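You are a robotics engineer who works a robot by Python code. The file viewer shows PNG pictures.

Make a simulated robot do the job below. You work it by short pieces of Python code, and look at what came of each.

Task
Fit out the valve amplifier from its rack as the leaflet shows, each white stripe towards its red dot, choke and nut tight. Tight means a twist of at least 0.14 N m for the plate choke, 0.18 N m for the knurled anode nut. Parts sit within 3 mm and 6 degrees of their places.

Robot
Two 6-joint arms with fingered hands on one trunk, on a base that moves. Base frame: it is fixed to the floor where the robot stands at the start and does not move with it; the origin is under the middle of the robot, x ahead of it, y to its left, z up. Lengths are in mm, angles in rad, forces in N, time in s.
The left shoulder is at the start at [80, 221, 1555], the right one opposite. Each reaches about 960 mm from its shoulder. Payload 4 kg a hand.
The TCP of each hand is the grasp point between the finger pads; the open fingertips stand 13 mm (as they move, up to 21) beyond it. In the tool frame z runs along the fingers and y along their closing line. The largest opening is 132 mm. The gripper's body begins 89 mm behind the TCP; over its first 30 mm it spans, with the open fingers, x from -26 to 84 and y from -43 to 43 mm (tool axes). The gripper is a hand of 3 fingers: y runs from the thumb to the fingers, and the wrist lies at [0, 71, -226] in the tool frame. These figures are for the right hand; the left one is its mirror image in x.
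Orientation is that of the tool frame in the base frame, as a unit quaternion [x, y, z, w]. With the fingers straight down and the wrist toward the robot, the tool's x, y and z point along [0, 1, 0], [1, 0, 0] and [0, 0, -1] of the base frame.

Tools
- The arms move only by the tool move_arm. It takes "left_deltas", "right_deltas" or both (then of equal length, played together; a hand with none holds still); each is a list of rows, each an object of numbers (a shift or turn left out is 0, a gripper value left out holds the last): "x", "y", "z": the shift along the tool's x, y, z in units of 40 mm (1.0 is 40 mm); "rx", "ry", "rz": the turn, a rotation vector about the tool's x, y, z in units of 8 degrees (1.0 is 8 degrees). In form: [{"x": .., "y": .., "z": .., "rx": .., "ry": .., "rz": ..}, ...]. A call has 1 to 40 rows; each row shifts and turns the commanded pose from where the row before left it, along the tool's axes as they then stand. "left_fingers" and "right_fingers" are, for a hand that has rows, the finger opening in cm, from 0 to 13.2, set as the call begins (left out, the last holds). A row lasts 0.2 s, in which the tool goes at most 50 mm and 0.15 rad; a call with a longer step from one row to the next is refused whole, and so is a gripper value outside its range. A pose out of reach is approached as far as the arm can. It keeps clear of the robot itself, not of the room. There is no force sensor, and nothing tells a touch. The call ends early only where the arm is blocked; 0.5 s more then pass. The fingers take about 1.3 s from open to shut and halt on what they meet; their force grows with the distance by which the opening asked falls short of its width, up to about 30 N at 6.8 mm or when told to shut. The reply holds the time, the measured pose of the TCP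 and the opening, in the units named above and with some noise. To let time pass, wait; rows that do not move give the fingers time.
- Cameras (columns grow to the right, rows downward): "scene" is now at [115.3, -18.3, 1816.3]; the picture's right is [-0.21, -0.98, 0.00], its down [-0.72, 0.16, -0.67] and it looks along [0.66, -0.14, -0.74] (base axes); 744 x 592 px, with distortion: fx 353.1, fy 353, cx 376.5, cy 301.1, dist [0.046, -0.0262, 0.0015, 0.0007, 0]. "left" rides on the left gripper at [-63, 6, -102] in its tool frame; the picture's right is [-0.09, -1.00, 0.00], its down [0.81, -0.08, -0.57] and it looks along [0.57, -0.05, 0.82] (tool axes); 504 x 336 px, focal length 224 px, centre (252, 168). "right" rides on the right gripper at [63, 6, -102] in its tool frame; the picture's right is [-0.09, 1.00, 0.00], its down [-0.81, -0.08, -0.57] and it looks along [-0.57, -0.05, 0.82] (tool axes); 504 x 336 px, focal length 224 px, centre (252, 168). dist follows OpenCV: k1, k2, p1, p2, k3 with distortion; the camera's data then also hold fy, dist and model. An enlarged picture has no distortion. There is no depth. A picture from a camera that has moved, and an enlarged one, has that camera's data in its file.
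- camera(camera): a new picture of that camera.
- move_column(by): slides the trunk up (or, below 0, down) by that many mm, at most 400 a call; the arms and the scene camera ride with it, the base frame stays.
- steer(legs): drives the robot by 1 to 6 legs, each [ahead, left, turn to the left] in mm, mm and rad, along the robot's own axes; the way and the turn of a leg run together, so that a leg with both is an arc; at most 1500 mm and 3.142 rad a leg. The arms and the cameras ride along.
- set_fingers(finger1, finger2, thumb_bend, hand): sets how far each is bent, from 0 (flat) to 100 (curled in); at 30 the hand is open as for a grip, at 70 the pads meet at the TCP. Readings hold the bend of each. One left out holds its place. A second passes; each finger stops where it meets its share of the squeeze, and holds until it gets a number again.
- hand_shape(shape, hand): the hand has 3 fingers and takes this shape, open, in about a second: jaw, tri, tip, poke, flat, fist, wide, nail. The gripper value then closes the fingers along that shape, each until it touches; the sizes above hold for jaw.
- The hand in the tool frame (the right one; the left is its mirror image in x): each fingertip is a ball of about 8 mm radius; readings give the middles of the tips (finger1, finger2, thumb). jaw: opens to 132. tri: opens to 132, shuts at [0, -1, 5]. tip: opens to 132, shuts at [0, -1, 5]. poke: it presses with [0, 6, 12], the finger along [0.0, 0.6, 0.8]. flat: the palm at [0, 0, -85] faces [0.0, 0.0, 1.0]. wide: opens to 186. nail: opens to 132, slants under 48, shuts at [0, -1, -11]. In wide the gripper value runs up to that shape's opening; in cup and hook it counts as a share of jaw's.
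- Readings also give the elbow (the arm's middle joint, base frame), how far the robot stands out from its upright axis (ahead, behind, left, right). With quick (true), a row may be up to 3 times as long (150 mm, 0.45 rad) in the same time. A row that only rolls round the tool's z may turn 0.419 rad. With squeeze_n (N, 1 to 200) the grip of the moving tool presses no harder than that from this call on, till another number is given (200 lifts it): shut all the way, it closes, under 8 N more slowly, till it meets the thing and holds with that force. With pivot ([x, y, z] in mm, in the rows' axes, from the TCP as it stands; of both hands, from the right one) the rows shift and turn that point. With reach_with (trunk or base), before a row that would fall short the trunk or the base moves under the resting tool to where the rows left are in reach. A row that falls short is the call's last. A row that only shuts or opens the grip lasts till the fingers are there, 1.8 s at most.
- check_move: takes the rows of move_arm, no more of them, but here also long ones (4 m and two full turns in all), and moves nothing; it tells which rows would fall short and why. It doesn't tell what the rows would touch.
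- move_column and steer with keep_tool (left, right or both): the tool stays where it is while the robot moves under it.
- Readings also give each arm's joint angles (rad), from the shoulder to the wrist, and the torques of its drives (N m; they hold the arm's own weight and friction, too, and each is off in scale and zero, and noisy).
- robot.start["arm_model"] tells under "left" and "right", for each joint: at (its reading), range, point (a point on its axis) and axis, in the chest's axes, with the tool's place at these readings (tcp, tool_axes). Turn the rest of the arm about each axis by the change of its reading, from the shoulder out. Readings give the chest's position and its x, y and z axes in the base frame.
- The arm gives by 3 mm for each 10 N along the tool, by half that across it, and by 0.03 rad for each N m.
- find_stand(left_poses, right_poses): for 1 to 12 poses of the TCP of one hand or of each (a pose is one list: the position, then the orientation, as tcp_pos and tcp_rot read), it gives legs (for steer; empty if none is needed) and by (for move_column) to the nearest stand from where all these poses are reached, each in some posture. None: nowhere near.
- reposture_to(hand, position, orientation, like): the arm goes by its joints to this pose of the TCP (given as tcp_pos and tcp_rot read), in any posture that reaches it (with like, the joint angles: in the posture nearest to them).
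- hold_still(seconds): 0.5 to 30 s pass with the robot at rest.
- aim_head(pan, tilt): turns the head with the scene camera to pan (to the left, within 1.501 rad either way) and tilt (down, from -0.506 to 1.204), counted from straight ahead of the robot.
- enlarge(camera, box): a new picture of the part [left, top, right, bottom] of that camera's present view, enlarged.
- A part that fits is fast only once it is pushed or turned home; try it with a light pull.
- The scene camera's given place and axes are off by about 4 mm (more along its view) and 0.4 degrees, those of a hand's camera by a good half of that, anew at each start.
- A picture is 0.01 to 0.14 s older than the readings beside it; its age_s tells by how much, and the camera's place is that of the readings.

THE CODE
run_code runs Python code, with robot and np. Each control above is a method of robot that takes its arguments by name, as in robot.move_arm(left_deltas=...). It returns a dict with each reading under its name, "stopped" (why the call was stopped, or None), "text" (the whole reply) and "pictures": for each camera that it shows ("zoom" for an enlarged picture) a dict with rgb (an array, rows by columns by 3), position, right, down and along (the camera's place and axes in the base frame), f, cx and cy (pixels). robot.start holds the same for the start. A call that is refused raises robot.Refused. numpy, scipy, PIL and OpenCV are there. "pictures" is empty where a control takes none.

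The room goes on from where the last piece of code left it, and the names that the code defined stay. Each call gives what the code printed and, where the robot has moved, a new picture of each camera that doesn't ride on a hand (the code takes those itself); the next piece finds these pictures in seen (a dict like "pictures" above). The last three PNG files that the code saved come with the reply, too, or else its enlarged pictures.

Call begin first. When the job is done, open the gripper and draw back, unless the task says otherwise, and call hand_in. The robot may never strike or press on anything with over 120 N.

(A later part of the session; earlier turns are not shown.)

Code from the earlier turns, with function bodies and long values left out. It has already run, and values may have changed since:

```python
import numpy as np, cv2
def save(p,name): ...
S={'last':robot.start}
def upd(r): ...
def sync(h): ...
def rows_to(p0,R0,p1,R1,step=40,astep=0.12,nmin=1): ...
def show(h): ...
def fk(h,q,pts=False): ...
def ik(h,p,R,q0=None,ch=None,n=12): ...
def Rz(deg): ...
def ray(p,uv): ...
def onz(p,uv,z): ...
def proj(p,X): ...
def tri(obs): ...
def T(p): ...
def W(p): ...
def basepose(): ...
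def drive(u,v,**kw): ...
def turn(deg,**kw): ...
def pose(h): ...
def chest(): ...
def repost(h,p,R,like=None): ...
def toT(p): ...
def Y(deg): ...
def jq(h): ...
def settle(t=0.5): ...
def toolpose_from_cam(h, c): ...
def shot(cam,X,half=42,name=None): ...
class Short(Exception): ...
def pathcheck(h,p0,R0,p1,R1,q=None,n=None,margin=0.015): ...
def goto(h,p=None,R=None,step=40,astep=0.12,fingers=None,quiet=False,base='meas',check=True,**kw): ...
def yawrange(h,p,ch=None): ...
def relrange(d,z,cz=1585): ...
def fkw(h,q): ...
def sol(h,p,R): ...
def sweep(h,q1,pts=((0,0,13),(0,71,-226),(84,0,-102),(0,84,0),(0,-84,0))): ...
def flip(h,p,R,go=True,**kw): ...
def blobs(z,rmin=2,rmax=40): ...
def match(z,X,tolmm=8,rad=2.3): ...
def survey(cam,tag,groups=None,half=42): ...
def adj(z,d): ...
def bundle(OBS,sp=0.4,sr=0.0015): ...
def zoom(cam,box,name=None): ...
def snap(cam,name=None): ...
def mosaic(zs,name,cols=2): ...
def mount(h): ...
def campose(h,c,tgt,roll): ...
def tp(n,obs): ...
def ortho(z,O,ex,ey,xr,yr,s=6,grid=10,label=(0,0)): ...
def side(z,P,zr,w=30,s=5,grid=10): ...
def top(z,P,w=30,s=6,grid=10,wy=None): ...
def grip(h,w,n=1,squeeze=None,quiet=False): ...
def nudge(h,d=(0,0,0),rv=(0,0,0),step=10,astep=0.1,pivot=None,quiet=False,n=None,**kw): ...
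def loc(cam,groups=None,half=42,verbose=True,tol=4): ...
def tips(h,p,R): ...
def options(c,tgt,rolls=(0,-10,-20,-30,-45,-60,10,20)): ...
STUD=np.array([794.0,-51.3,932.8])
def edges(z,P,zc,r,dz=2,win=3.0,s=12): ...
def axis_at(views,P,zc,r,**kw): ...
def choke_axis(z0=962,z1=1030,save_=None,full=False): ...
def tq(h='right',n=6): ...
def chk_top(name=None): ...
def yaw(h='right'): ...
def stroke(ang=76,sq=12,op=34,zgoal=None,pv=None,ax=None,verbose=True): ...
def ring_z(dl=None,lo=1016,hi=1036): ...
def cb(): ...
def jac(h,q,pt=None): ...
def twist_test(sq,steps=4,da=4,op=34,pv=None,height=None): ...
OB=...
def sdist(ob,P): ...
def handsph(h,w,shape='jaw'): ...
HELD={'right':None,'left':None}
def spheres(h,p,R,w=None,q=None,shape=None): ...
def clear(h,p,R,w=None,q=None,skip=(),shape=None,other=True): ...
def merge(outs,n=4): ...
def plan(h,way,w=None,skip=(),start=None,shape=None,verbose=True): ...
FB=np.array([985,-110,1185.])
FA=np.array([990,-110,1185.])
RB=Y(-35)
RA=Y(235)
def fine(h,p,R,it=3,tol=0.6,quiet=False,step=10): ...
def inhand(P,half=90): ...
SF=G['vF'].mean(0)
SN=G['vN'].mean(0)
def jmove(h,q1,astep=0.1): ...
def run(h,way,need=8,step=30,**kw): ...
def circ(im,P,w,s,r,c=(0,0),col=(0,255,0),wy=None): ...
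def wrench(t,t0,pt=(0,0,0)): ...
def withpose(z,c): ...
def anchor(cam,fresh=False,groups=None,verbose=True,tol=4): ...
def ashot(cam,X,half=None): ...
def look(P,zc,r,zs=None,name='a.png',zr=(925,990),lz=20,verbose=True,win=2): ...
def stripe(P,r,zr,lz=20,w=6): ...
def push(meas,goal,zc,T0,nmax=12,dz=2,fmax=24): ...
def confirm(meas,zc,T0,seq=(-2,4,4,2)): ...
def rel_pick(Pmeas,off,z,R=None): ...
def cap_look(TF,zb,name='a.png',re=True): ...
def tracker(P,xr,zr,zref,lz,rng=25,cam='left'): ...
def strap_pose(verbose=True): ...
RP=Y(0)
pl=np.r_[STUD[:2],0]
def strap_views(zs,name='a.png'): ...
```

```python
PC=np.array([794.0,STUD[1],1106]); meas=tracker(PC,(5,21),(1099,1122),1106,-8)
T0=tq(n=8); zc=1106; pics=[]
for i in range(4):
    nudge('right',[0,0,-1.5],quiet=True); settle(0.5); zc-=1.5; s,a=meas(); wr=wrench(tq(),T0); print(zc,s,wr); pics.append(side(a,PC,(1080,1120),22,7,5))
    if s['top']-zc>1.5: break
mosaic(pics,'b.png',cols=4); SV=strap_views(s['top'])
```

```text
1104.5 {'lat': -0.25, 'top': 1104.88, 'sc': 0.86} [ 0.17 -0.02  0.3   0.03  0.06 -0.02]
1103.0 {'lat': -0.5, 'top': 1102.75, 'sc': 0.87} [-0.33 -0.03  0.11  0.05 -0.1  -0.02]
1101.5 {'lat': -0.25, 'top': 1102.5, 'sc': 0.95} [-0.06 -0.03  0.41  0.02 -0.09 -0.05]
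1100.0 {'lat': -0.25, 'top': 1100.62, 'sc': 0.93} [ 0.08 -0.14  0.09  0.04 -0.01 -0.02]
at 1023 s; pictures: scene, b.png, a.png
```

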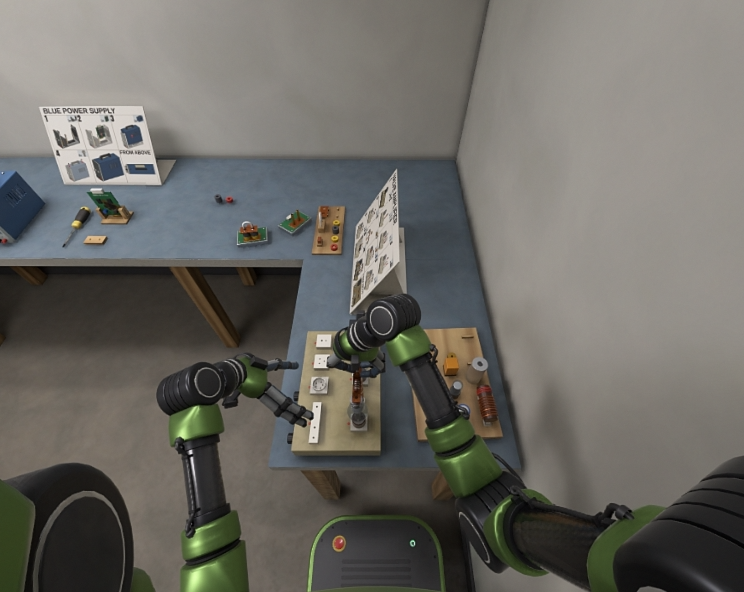

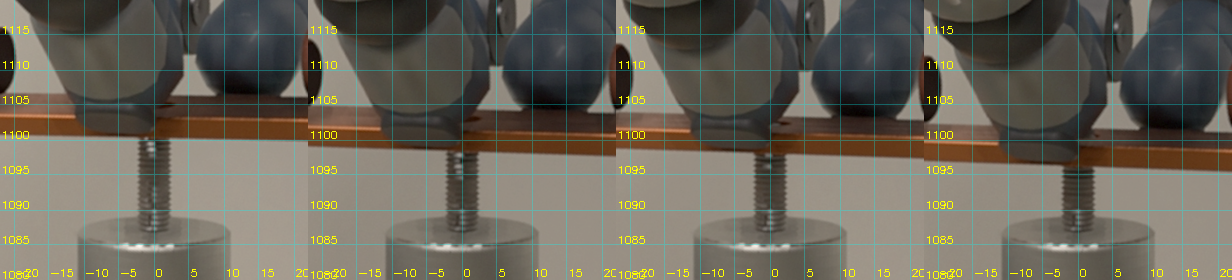

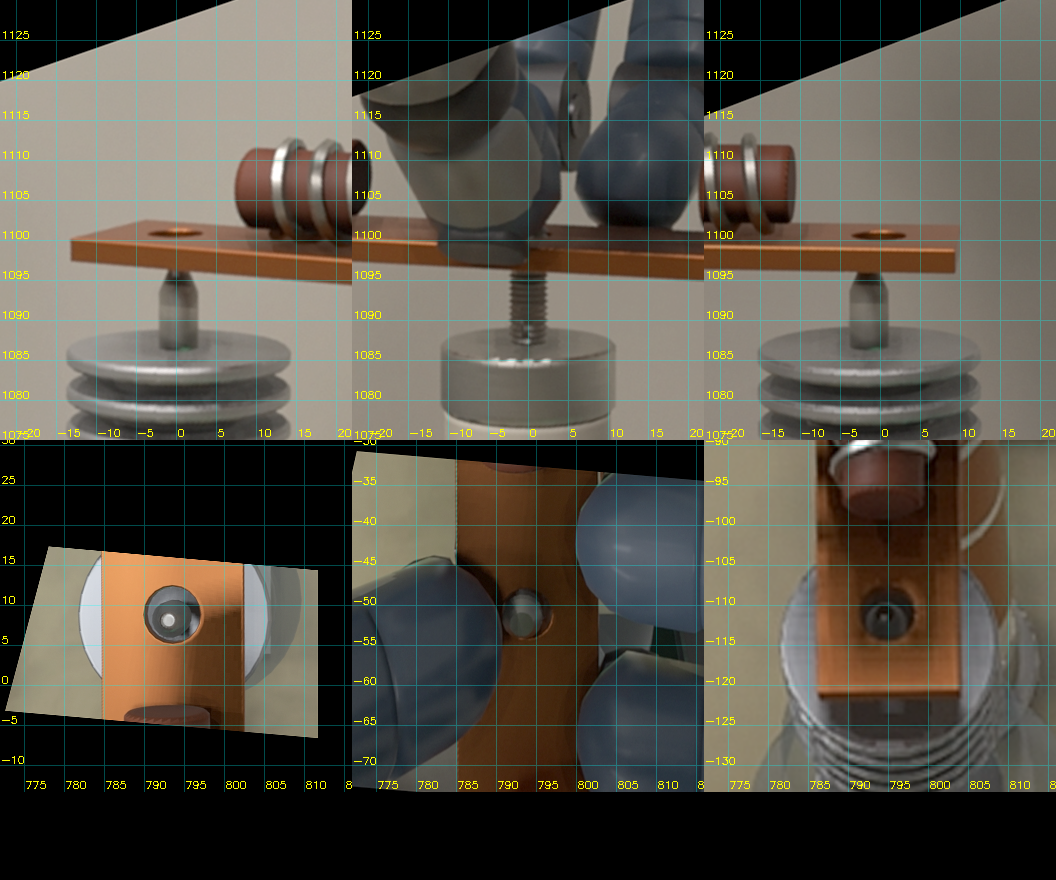

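```python
nudge('right',[-0.3,0,0],quiet=True)
for i in range(8):
    nudge('right',[0,0,-1.7],quiet=True); settle(0.5); zc-=1.7; s,a=meas(); wr=wrench(tq(),T0); print(round(zc,1),s,wr)
    if s['top']-zc>2 or wr[2]<-3: break
SV=strap_views(s['top'])
```

```text
1098.3 {'lat': -0.38, 'top': 1097.62, 'sc': 0.84} [ 0.22 -0.53  0.04  0.13  0.05 -0.03]
1096.6 {'lat': -0.5, 'top': 1095.75, 'sc': 0.82} [ 0.1  -0.65  0.32  0.17  0.01 -0.07]
1094.9 {'lat': -0.88, 'top': 1094.25, 'sc': 0.78} [ 0.27 -0.76  0.45  0.16 -0.   -0.07]
1093.2 {'lat': -0.88, 'top': 1093.75, 'sc': 0.83} [-0.35 -0.23  0.69  0.07 -0.11 -0.02]
1091.5 {'lat': -0.25, 'top': 1092.12, 'sc': 0.73} [-0.8  -1.25  0.03  0.29 -0.06 -0.15]
1089.8 {'lat': -0.25, 'top': 1091.0, 'sc': 0.74} [-0.16 -0.96  0.8   0.24 -0.11 -0.09]
1088.1 {'lat': -0.38, 'top': 1090.5, 'sc': 0.76} [-0.06 -1.41 -3.19  0.3  -0.1  -0.11]
at 1044 s; pictures: scene, a.png
```

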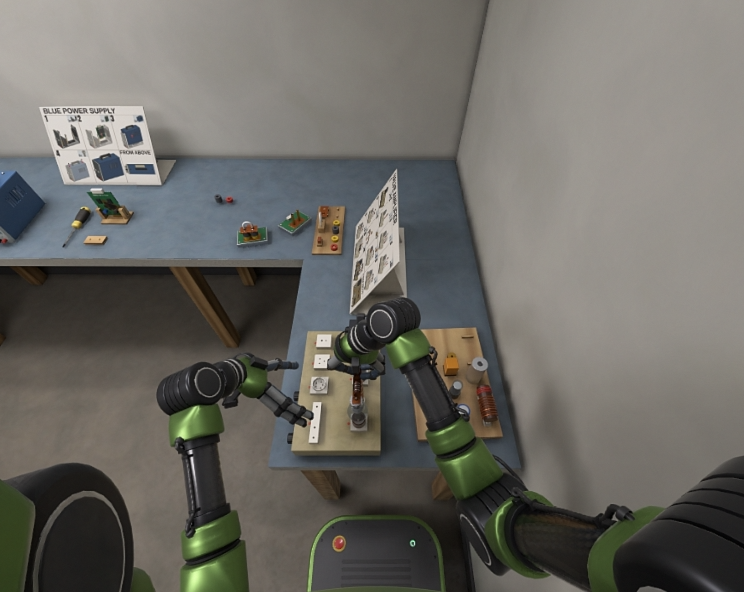

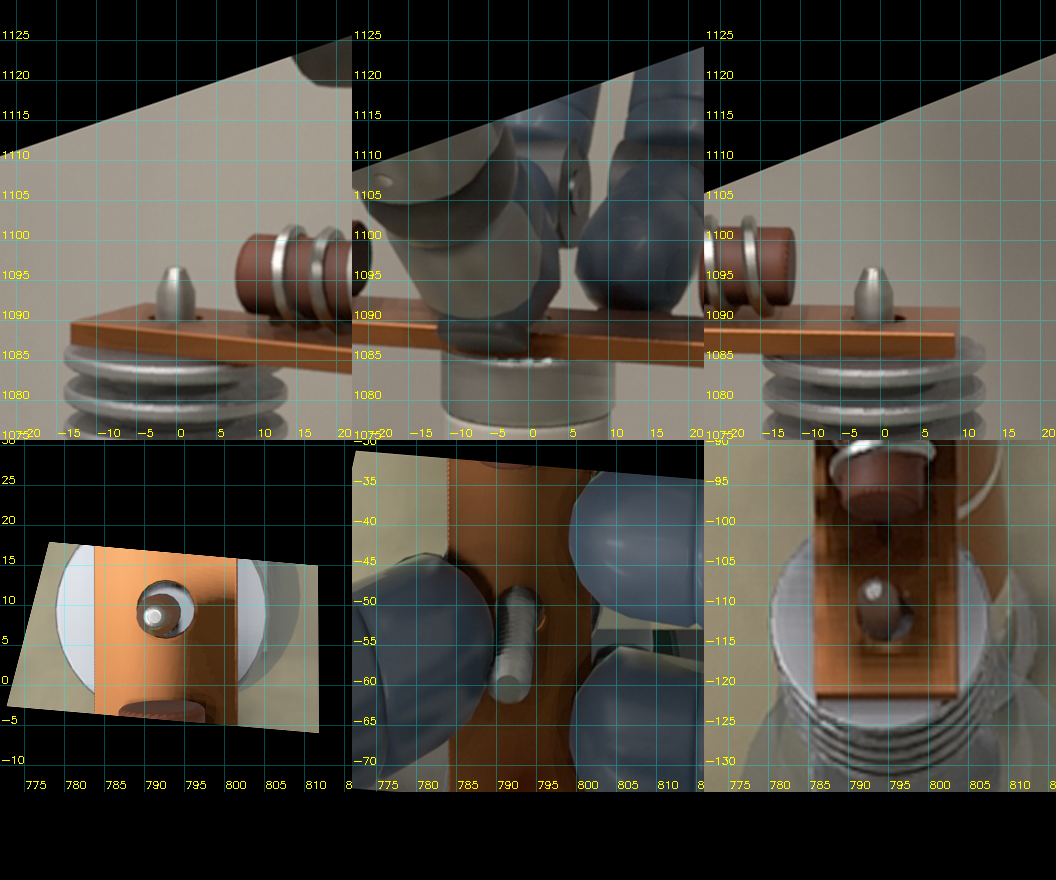

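```python
nudge('right',[0,0,1.3],quiet=True); grip('right',34); HELD['right']=None; nudge('right',[0,0,40],step=8); settle(0.5)
OB['strap']=('box',[785,-121.5,1087],[803,18.7,1090.5]); OB['resF']=('box',[787.5,-29,1090],[800.5,-1,1104]); OB['resN']=('box',[787.5,-101.6,1090],[800.5,-73.6,1104])
SV=strap_views(1090)
NUT=np.array([1060,90.5])
for y in (0,8,15):
    R=Y(y); pk=np.r_[NUT,899.5]-R.apply([0,2.2,0]); s=[q for q in ik('right',pk,R) if q[5]<0]
    print(y,[q.round(2) for q in s],merge([clear('right',pk,R,38,s[0] if s else None,('nut',),shape='jaw')],6))
```

```text
w 33.5 bend [64.0, 64.0, 48.0] tips [[11.6, 25.8, -9.8], [-12.0, 25.7, -10.2], [0.4, -25.4, -12.0]] None
right t 1047.5 pos [ 795.6  -48.9 1124.3] z [-0.006 -0.013 -1.   ] y [ 1.     0.005 -0.006] w 33.6 stop None
0 [array([ 0.14,  0.43,  0.  ,  0.85,  0.7 , -1.43,  1.28])] [('rack', 'finger', 2), ('bar2', 'finger', 5), ('relay', 'finger', 10), ('wall', 'wrist', 13), ('can', 'finger', 17), ('table', 'finger', 34)]
8 [array([ 0.14,  0.47,  0.  ,  0.78,  0.67, -1.5 ,  1.16])] [('rack', 'finger', 2), ('bar2', 'finger', 6), ('relay', 'thumb', 9), ('wall', 'wrist', 14), ('can', 'finger', 23), ('table', 'finger', 34)]
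15 [array([ 0.13,  0.51,  0.  ,  0.72,  0.64, -1.54,  1.06])] [('rack', 'finger', 2), ('relay', 'thumb', 5), ('bar2', 'finger', 7), ('wall', 'wrist', 16), ('can', 'finger', 28), ('table', 'finger', 34)]
at 1048 s; pictures: scene, a.png
```

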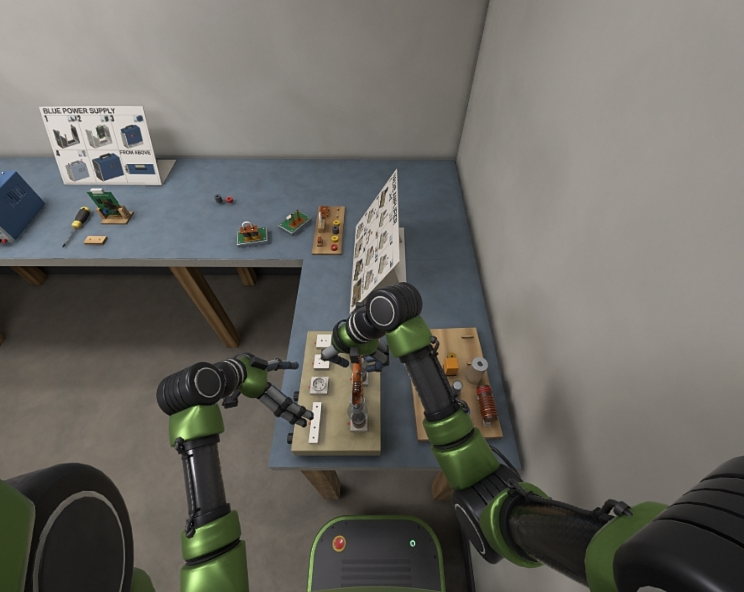

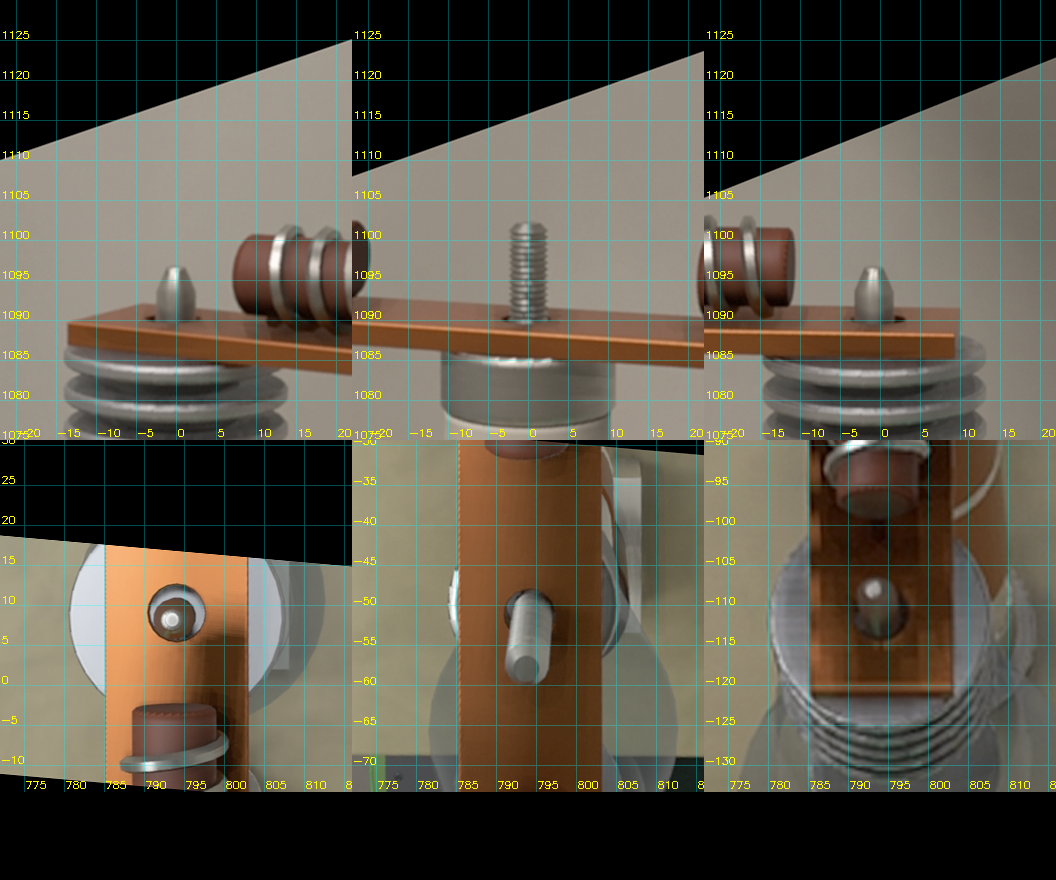

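```python
r=upd(robot.hand_shape(shape='jaw',hand='right')) if False else None
run('right',[([800,-51,1150],Y(0)),([880,-70,1165],Y(-10))])
r=upd(robot.hand_shape(shape='jaw',hand='right')); grip('right',38)
R=Y(170); pk=np.r_[NUT,0]-R.apply([0,2.2,0])
way=[(FB,RB),('j',FA,RA),([1040,60,1090],Y(205)),(pk+[0,0,980],Y(180)),(pk+[0,0,935],R,15)]
plan('right',way+[(pk+[0,0,899.5],R)],skip=('nut',),verbose=True)
run('right',way,skip=('nut',),verbose=False); fine('right',pk+[0,0,922],R)
a=shot('right',np.r_[NUT,895],60); mosaic([top(a,np.r_[NUT,898.3],30,8,5),snap('right')],'a.png')
```

```text
[ 800.  -51. 1150.] [-0.47  0.17  0.    1.98  0.62 -1.74  2.29] [('chokestud', 'thumb', 41), ('resF', 'finger', 42), ('resN', 'finger', 43), ('strap', 'thumb', 51)]
  [ 880.  -70. 1165.] [-0.31  0.04  0.    2.18  0.62 -1.8   2.35] [('chokestud', 'thumb', 53), ('resN', 'thumb', 55), ('resF', 'thumb', 56), ('strap', 'thumb', 65)]
right t 1049.7 pos [ 882.3  -69.6 1163.2] z [-0.001  0.004 -1.   ] y [ 0.986 -0.167 -0.002] w 33.6 stop None
w 38.4 bend [59.0, 59.0, 58.0] tips [[11.8, 26.1, 5.7], [-11.7, 26.9, 5.0], [0.2, -27.0, 3.9]] None
  [ 985. -110. 1185.] [-0.05 -0.14  0.    2.45  0.54 -1.79  2.5 ] [('resN', 'thumb', 79), ('chokestud', 'thumb', 84), ('strap', 'thumb', 87), ('wall', 'forearm', 87)]
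  [ 990. -110. 1185.] [-0.41 -0.13  0.    2.44 -0.61 -1.84 -2.42] [('wall', 'forearm', 83), ('resN', 'finger', 133), ('resF', 'finger', 138), ('chokestud', 'finger', 138)]
  [1040.   60. 1090.] [-0.18  0.22  0.    1.72 -0.68 -1.7  -2.  ] [('wall', 'forearm', 86), ('can', 'thumb', 111), ('drv', 'finger', 121), ('relay', 'finger', 140)]
  [1062.   90.  980.] [-0.13  0.35  0.    1.2  -0.69 -1.65 -1.46] [('relay', 'finger', 31), ('can', 'thumb', 34), ('drv', 'finger', 74), ('bar2', 'thumb', 76)]
  [1062.   90.  935.] [-0.12  0.43  0.    0.96 -0.66 -1.62 -1.22] [('relay', 'finger', 6), ('can', 'thumb', 19), ('bar2', 'thumb', 32), ('rack', 'finger', 37)]
  [1062.   90.  900.] [-0.12  0.48  0.    0.75 -0.66 -1.5  -1.13] [('rack', 'finger', 2), ('relay', 'finger', 6), ('bar2', 'thumb', 7), ('can', 'thumb', 19)]
Traceback (most recent call last):
  File "code108", line 8, in <module>
    run('right',way,skip=('nut',),verbose=False); fine('right',pk+[0,0,922],R)
    ~~~^^^^^^^^^^^^^^^^^^^^^^^^^^^^^^^^^^^^^^^^^
  File "code57", line 12, in run
    if c<need: raise Short('clearance %s'%c)
               ^^^^^^^^^^^^^^^^^^^^^^^^^^^^^
Short: clearance 6
at 1053 s; pictures: scene
```

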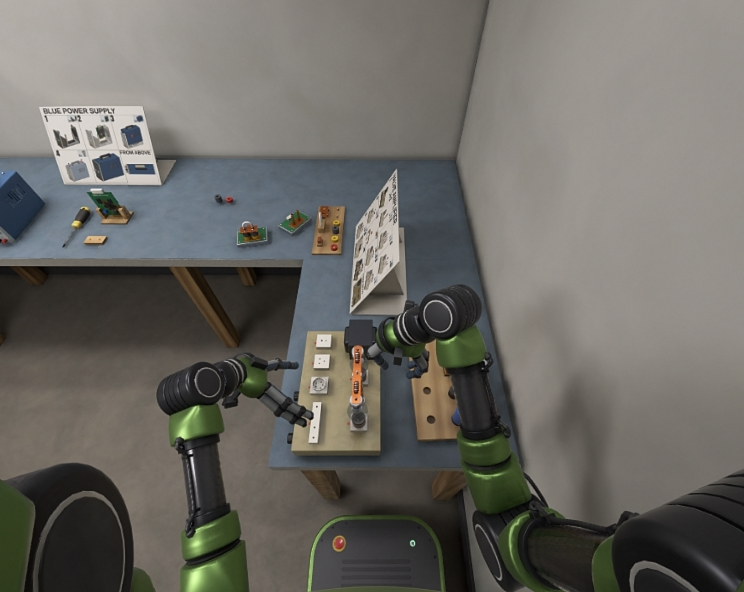

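```python
R=Y(166); pk=np.r_[NUT,0]-R.apply([0,2.2,0])
way=[(FB,RB),('j',FA,RA),([1040,60,1090],Y(205)),(pk+[0,0,990],Y(180)),(pk+[0,0,960],R,12)]
run('right',way,skip=('nut',),verbose=False); fine('right',pk+[0,0,958],R)
a=shot('right',np.r_[NUT,895],60); mosaic([top(a,np.r_[NUT,898.3],30,8,5),snap('right')],'a.png')
```

```text
right t 1069.9 pos [1061.2   89.5  961.3] z [ 0.     0.003 -1.   ] y [-0.971  0.24   0.001] w 38.6 stop None
right t 1072.9 pos [1061.8   89.1  957.9] z [ 0.  0. -1.] y [-0.969  0.246  0.   ] w 38.6 stop None
at 1073 s; pictures: scene, a.png
```

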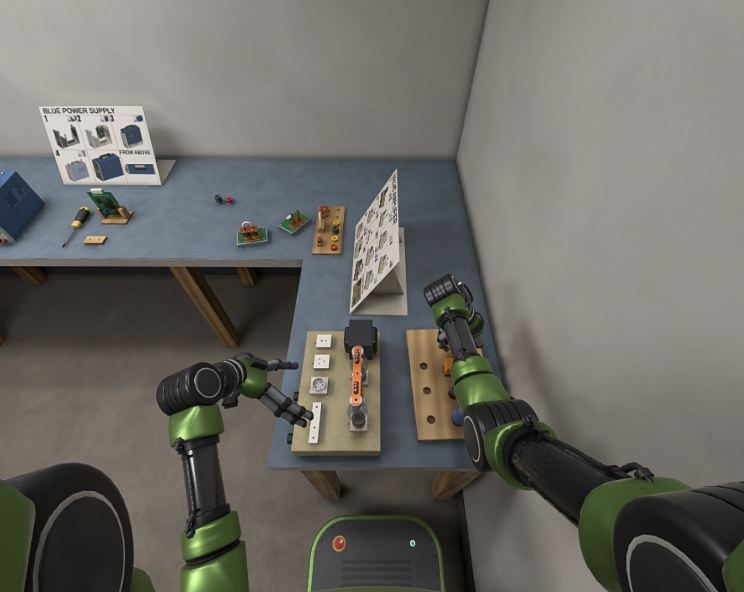

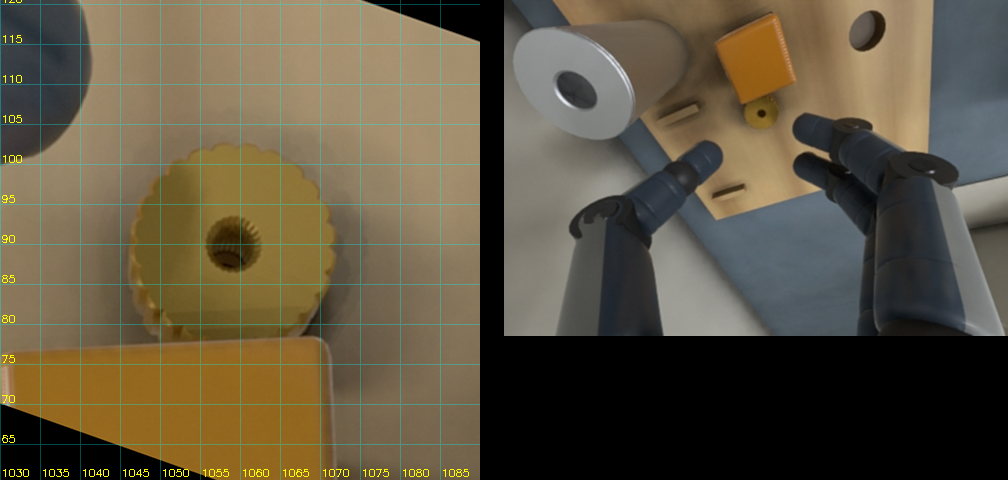

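```python
RL1=shot('right',[1049,48,925],80)
rel_pick(np.array([1059.2,90.0]),2.0,912)
a=shot('right',np.r_[NUT,895],60); mosaic([top(a,np.r_[NUT,898.3],30,8,5),snap('right'),RL1],'a.png')
```

```text
right t 1076.1 pos [1063.2   89.1  913.6] z [ 0.  0. -1.] y [-0.969  0.249  0.   ] w 38.6 stop None
at 1076 s; pictures: scene, a.png
```

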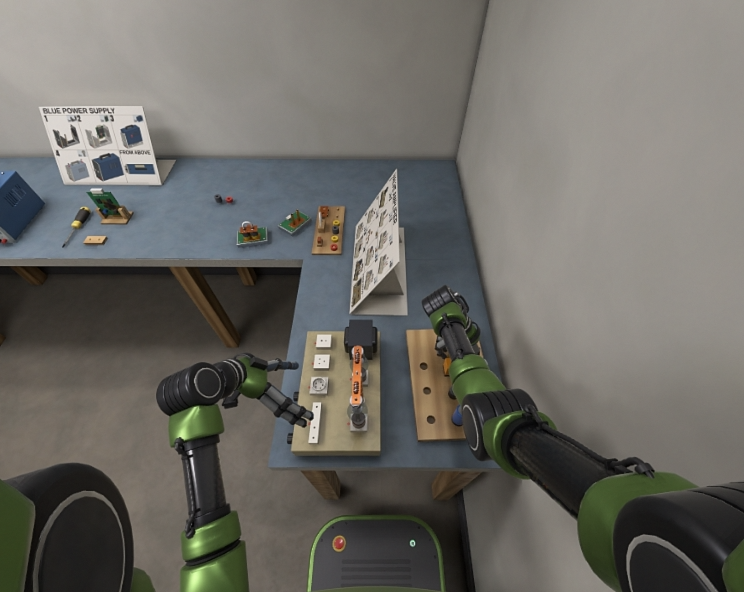

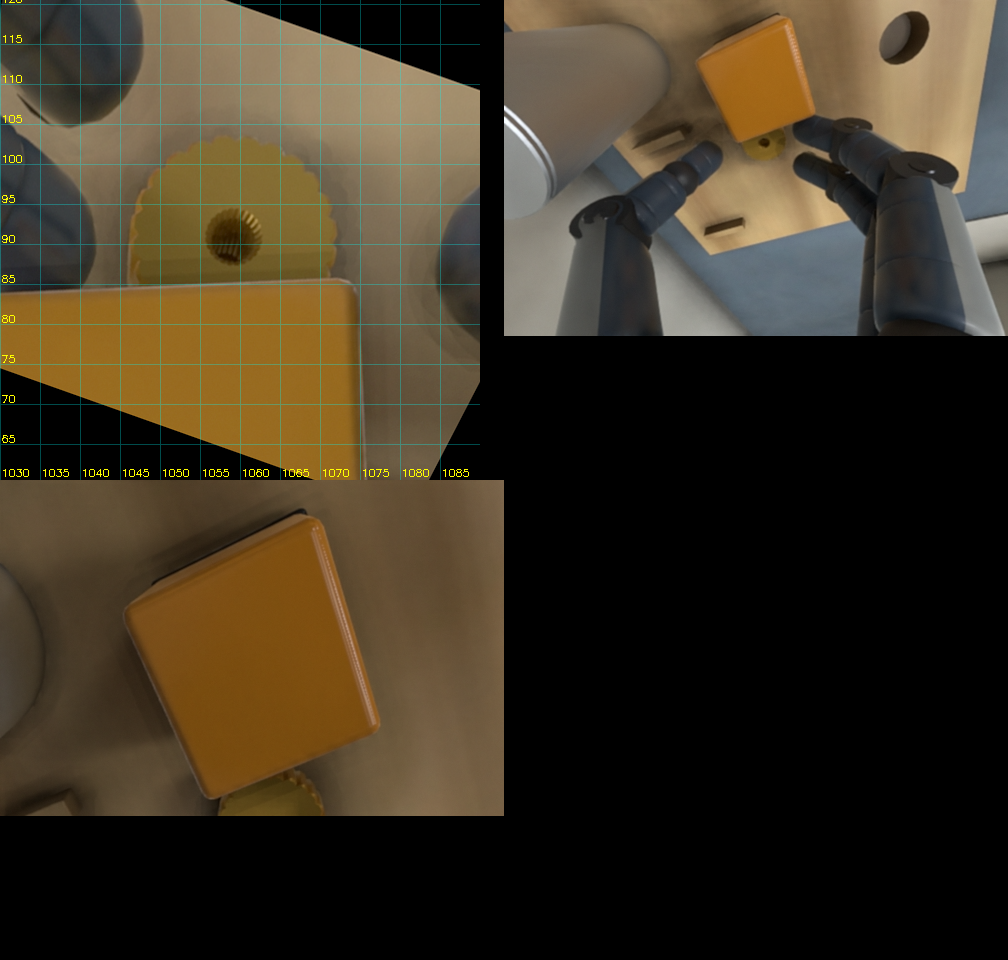

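```python
rel_pick(np.array([1059.2,90.9]),2.0,899.7)
h0=inhand([0,2,5]); grip('right',0,squeeze=12); settle(0.5); h1=inhand([0,2,5])
nudge('right',[0,0,10],step=3,quiet=True); nudge('right',[0,3,50],step=8); settle(0.5); h2=inhand([0,2,5])
mosaic([h0,h1,h2,snap('right')],'a.png')
```

```text
right t 1078.2 pos [1060.6   91.3  898.9] z [ 0.  0. -1.] y [-0.969  0.246  0.   ] w 38.6 stop None
w 19.2 bend [65.0, 65.0, 65.0] tips [[11.2, 16.3, 5.0], [-12.0, 17.0, 4.5], [-0.1, -16.2, 2.9]] None
right t 1083.5 pos [1059.9   91.6  958. ] z [ 0.  0. -1.] y [-0.969  0.249  0.   ] w 19.0 stop None
at 1084 s; pictures: scene, a.png
```

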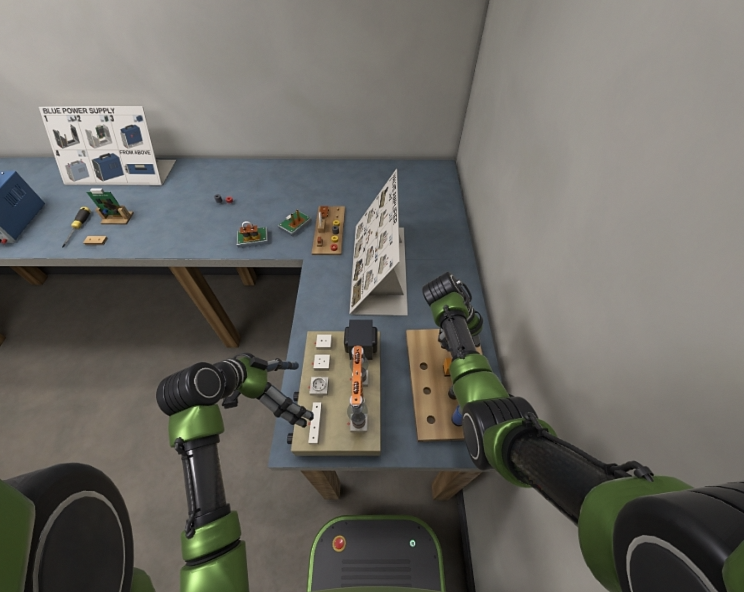

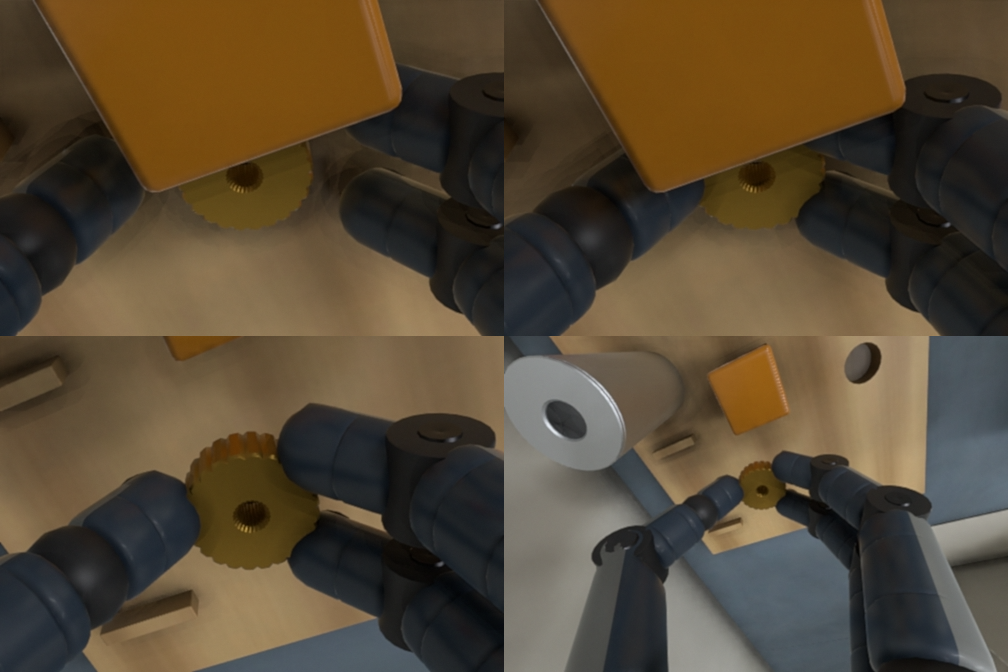

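```python
HELD['right']=[(0,2,6,13)]; OB.pop('nut')
RP=Y(20); pl=np.r_[STUD[:2],0]-RP.apply([0,2.0,0])
run('right',[([1055,90,1000],Y(182)),([1040,60,1090],Y(205)),(FA,RA),('j',FB,RB),([880,-60,1160],Y(-5)),(pl+[0,0,1140],Y(15)),(pl+[0,0,1130],RP,10)],step=25,verbose=False)
fine('right',pl+[0,0,1126],RP,step=5); print(jq('right'))
TC=np.r_[STUD[:2],1102.5]
def nut_look(name='a.png'):
    anchor('left',verbose=False); anchor('scene',verbose=False)
    a=ashot('left',TC+[0,0,3]); b=ashot('scene',TC); p,R=pose('right'); c=shot('right',p+[0,0,-8],55)
    mosaic([side(a,TC,(1082,1137),22,10,5),side(b,TC,(1065,1145),22,7,5),side(c,TC,(1082,1137),22,10,5)],name,cols=3); return a,b,c
a,b,c=nut_look()
```

```text
right t 1103.9 pos [ 791.8  -52.5 1129.5] z [ 0.005  0.002 -1.   ] y [0.94  0.34  0.006] w 18.6 stop None
right t 1107.3 pos [ 792.8  -51.8 1126.4] z [ 0.005  0.002 -1.   ] y [0.938 0.348 0.006] w 18.6 stop None
[-0.483, 0.201, 0.0, 1.864, 0.723, -1.866, 1.997]
at 1107 s; pictures: scene, a.png
```

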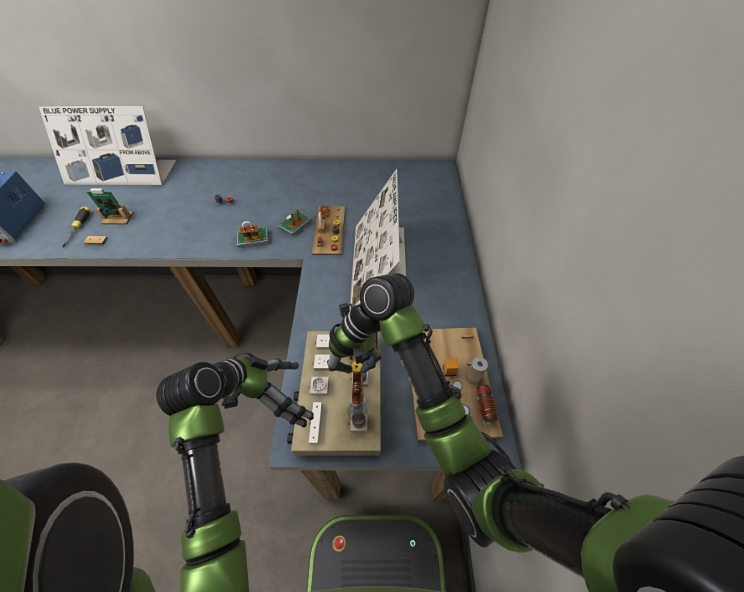

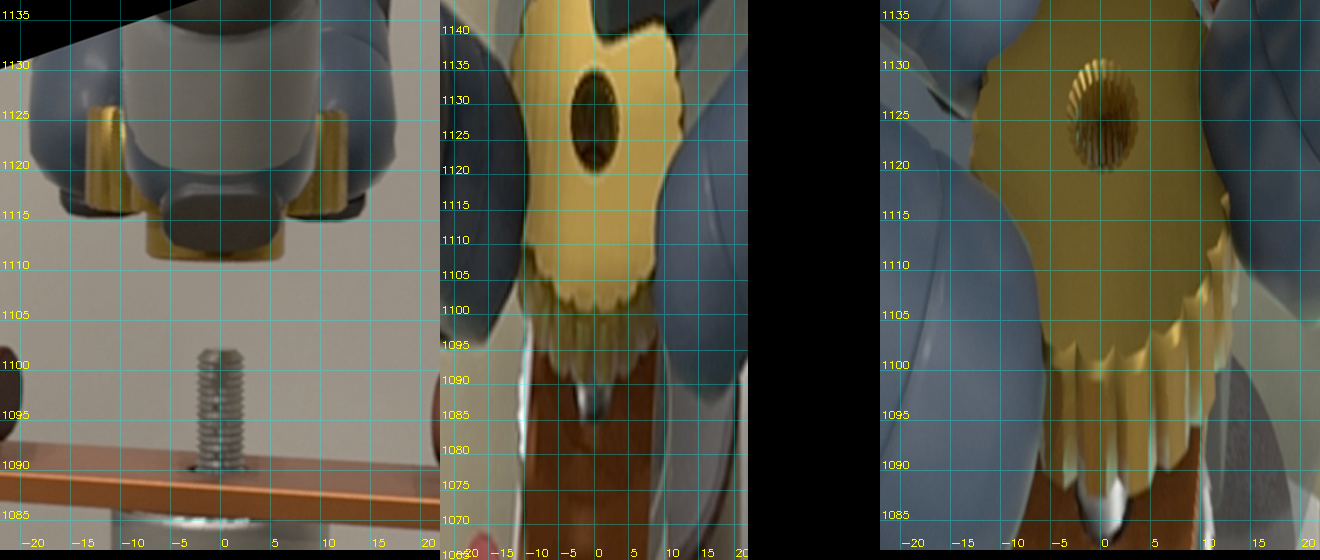

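```python
nudge('right',[0,-0.3,-7.3],step=3); settle(1.0); a,b,c=nut_look(); print(edges(a,TC,1106.5,7,dz=1,win=2)[:2])
```

```text
right t 1108.4 pos [ 791.9  -51.4 1118.8] z [ 0.006 -0.001 -1.   ] y [0.938 0.348 0.005] w 18.6 stop None
(np.float64(-0.6775511887586343), np.float64(13.741529151939371))
at 1109 s; pictures: scene, a.png
```

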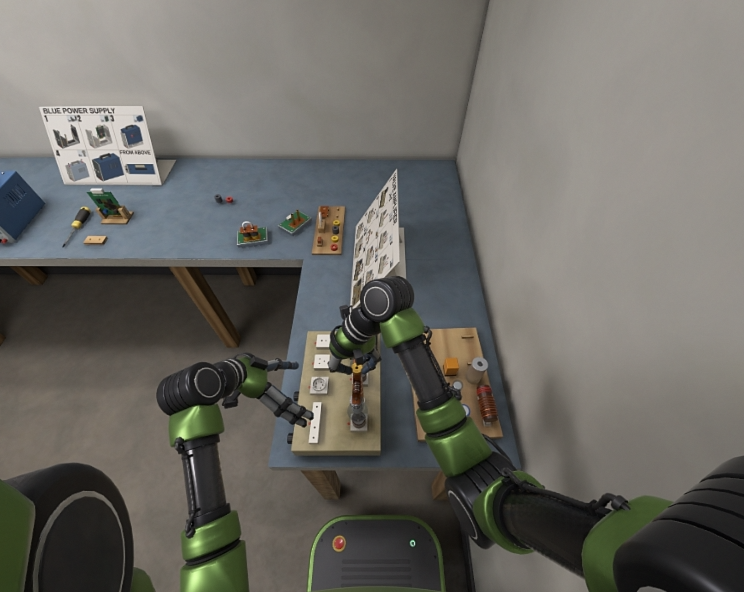

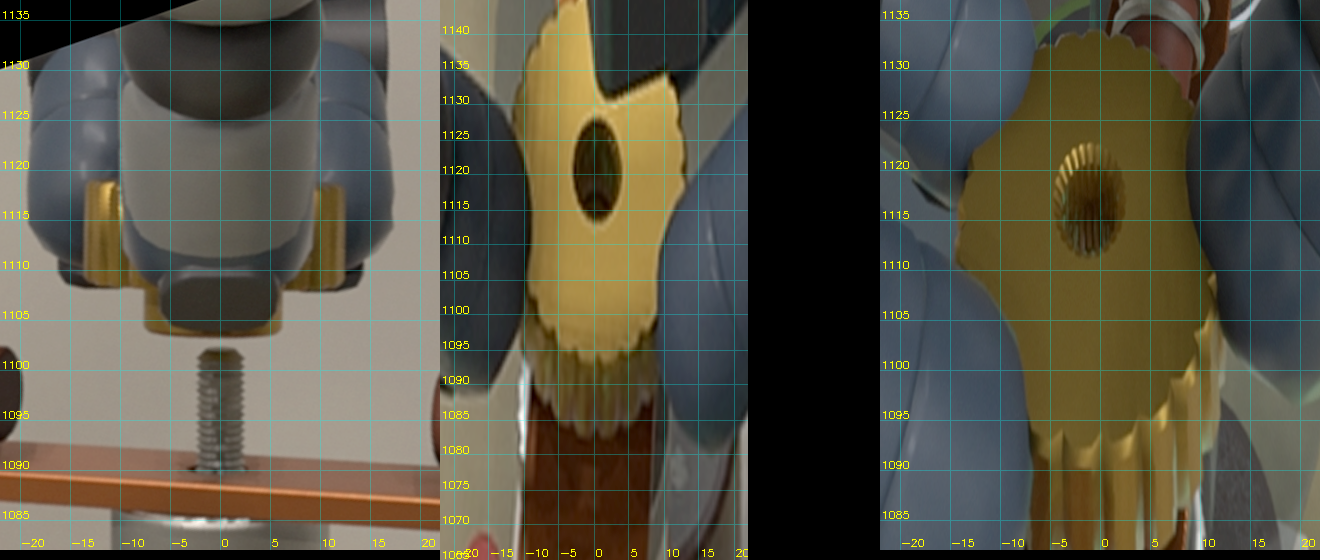

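```python
meas=tracker(TC,(-16,16),(1106,1122),1103.8,0)
nudge('right',[-0.35,-0.7,-0.5]); settle(0.8); s,a=meas(); print(s); T0=tq(n=8); zc=s['top']; pics=[]
for i in range(10):
    nudge('right',[0,0,-1.4],quiet=True); settle(0.5); zc-=1.4; s,a=meas(); wr=wrench(tq(),T0); print(round(zc,1),s,wr); pics.append(side(a,TC,(1082,1125),22,7,5))
    if s['top']-zc>1.8 or wr[2]<-4: break
mosaic(pics[-4:],'a.png',cols=4)
```

```text
right t 1109.9 pos [ 791.6  -53.  1118.8] z [ 0.009 -0.    -1.   ] y [0.938 0.345 0.008] w 18.6 stop None
{'lat': 0.62, 'top': 1102.92, 'sc': 0.99}
1101.5 {'lat': 0.62, 'top': 1101.3, 'sc': 0.98} [ 0.78 -0.5   0.44  0.13  0.15 -0.06]
1100.1 {'lat': 0.38, 'top': 1100.67, 'sc': 0.97} [ 0.53 -1.07  0.44  0.23  0.15 -0.14]
1098.7 {'lat': 1.0, 'top': 1098.92, 'sc': 0.91} [ 0.   -0.57  0.43  0.02 -0.03  0.01]
1097.3 {'lat': 0.62, 'top': 1098.42, 'sc': 0.9} [ 1.77 -1.05  0.18  0.25  0.36 -0.08]
1095.9 {'lat': 0.38, 'top': 1097.05, 'sc': 0.88} [ 1.43 -1.22 -0.1   0.27  0.38 -0.14]
1094.5 {'lat': 0.88, 'top': 1094.92, 'sc': 0.9} [ 1.01 -2.14  1.19  0.51  0.17 -0.16]
1093.1 {'lat': 0.62, 'top': 1094.17, 'sc': 0.89} [-0.62 -0.87  0.4   0.17  0.06 -0.13]
1091.7 {'lat': 0.62, 'top': 1093.3, 'sc': 0.88} [ 0.37 -0.39 -1.58  0.08  0.05 -0.05]
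1090.3 {'lat': 0.5, 'top': 1093.17, 'sc': 0.89} [-0.83  0.69 -4.32 -0.14  0.09  0.04]
at 1138 s; pictures: scene, a.png
```

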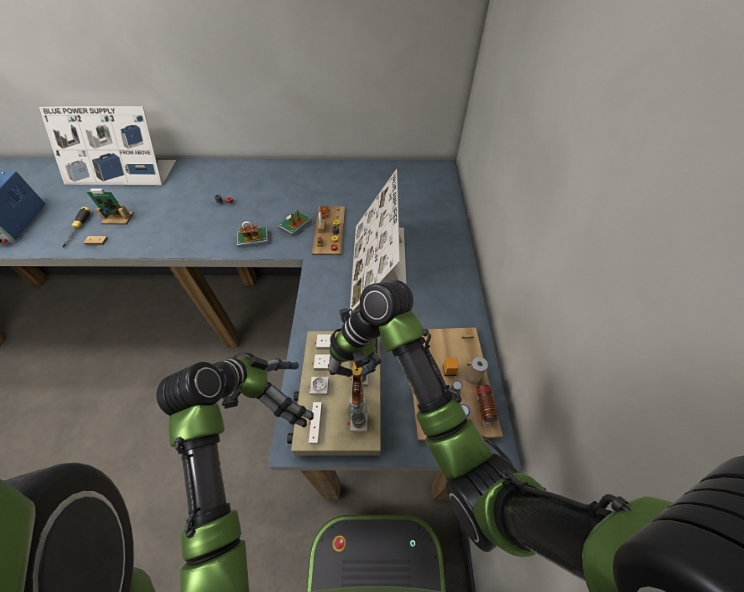

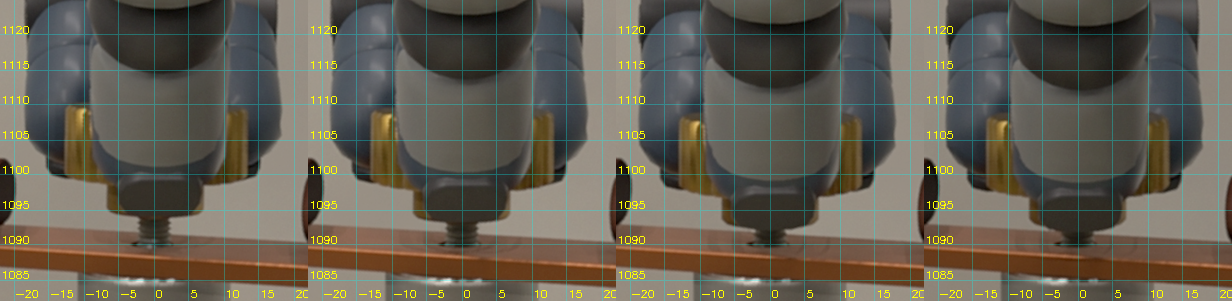

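```python
PVN=[0.3,2.0,0]
def nut_z(xr=(2,8)):
    anchor('left',verbose=False); a=ashot('left',TC+[0,0,-2])
    d=TC[:2]-a['position'][:2]; d/=np.linalg.norm(d); ex=np.array([d[1],-d[0],0])
    im=ortho(a,[TC[0],TC[1],0],ex,[0,0,1],xr,(1101,1116),12,0).astype(float); y=((im[...,0]+im[...,1])/2-im[...,2])/((im[...,0]+im[...,1])/2+1); y=y.mean(1); zs=1116-(np.arange(len(y))+.5)/12
    hi=np.median(y[-25:]); lo=np.median(y[:25]); w=np.clip((y-lo)/(hi-lo),0.2,0.8); w=(w-.2)/.6
    return 1101+w.sum()/12,a
nudge('right',rv=[0,0,-40],pivot=PVN,astep=0.07); settle(0.5); zn,a=nut_z(); print(zn,wrench(tq(),T0))
pics=[side(a,TC,(1082,1125),22,8,5)]
nudge('right',[0,0,2.5],quiet=True); settle(0.5); T1=tq(); print(nut_z()[0])
nudge('right',[0,0,2.5],quiet=True); settle(0.5); zn2,a=nut_z(); print(zn2,wrench(tq(),T1)); pics.append(side(a,TC,(1082,1125),22,8,5))
nudge('right',[0,0,-2.5],quiet=True); settle(0.5)
mosaic(pics,'a.png')
```

```text
right t 1140.9 pos [ 791.9  -51.5 1107.5] z [-0.004 -0.001 -1.   ] y [ 0.94  -0.342 -0.004] w 19.0 stop None
1108.260649056301 [ 0.88 -5.76 -6.01  1.57  0.67 -0.56]
1108.3565038100737
1108.3499413266488 [ 0.84  1.01  5.88  0.33  0.35 -0.11]
at 1150 s; pictures: scene, a.png
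```

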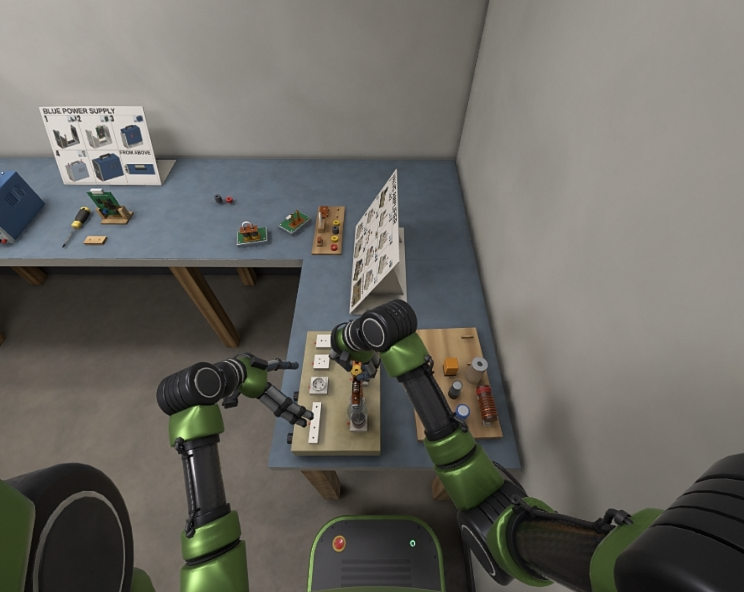

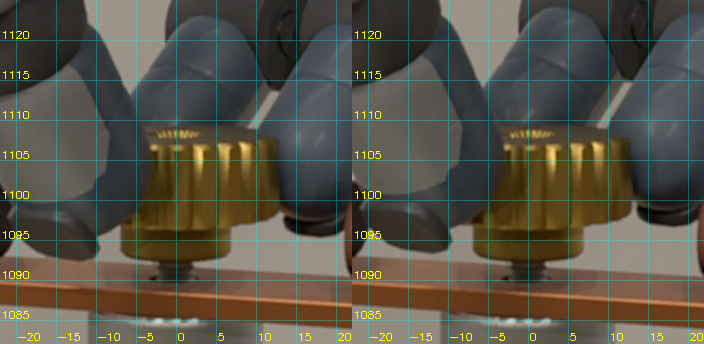

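```python
def nstroke(ztop,sq=10,ang=40,y0=20,op=33):
    grip('right',op,quiet=True)
    nudge('right',rv=[0,0,ang],pivot=PVN,astep=0.14,quiet=True); settle(0.5)
    p,R=pose('right'); Rg=Y(y0); e=np.r_[STUD[:2]+[0,0],ztop+0.8]-(p+R.apply(PVN)); rv=np.degrees((Rg*R.inv()).as_rotvec())
    NS['e']=0.5*NS['e']+0.5*e
    d=NS['e']*(np.linalg.norm(NS['e'])>0.9); rv=rv*0.7*(np.linalg.norm(rv)>0.7)
    if d.any() or rv.any(): nudge('right',d,rv,pivot=PVN,quiet=True); NS['e']=NS['e']-d
    grip('right',0,squeeze=sq,quiet=True); w=S['last']['right_grip_width']
    nudge('right',d=[0,0,-ang/360*0.8],rv=[0,0,-ang],pivot=PVN,astep=0.1,quiet=True); settle(0.5)
    return e,w
NS={'e':np.zeros(3)}; zn=zn2; hist=[zn]
for i in range(16):
    e,w=nstroke(zn); z2,a=nut_z(); print(i,'e',e.round(1),'w',w,'top',round(z2,2),round(z2-zn,2),'yaw',round(yaw(),1),pose('right')[0].round(1),S['last']['right_joint torques']); zn=z2; hist.append(zn)
    if len(hist)>3 and hist[-4]-hist[-1]<0.1: break
mosaic([side(a,TC,(1082,1125),22,8,5)],'a.png')
```

```text
0 e [1.7 0.8 0.9] w 15.6 top 1108.12 -0.23 yaw -19.8 [ 791.6  -49.7 1108.8] [-0.09, 9.38, 1.07, 7.59, 0.46, 0.57, -0.01]
1 e [0.5 0.7 1. ] w 17.5 top 1108.03 -0.09 yaw -19.7 [ 792.   -51.1 1107.8] [-0.63, 9.37, 0.7, 7.06, 0.49, 0.65, 0.14]
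2 e [ 0.2 -0.8 -0.1] w 17.3 top 1107.92 -0.12 yaw -20.0 [ 791.8  -51.  1107.8] [-1.33, 9.47, 1.13, 7.88, 0.56, 0.66, -0.02]
3 e [-0.  -0.8 -0.2] w 18.3 top 1107.85 -0.07 yaw -19.6 [ 791.4  -51.  1108.2] [-1.07, 9.71, 0.4, 7.37, 0.64, 0.79, 0.06]
4 e [ 1.  -0.4  0.1] w 18.0 top 1107.75 -0.1 yaw -19.6 [ 792.   -51.1 1108.8] [-0.85, 7.73, 0.74, 7.15, 0.5, 0.13, 0.18]
5 e [-0.1  1.1 -0.3] w 17.2 top 1107.83 0.08 yaw -19.8 [ 792.   -51.4 1109. ] [-0.52, 9.78, 0.71, 7.81, 0.36, 0.79, -0.08]
at 1192 s; pictures: scene, a.png
```

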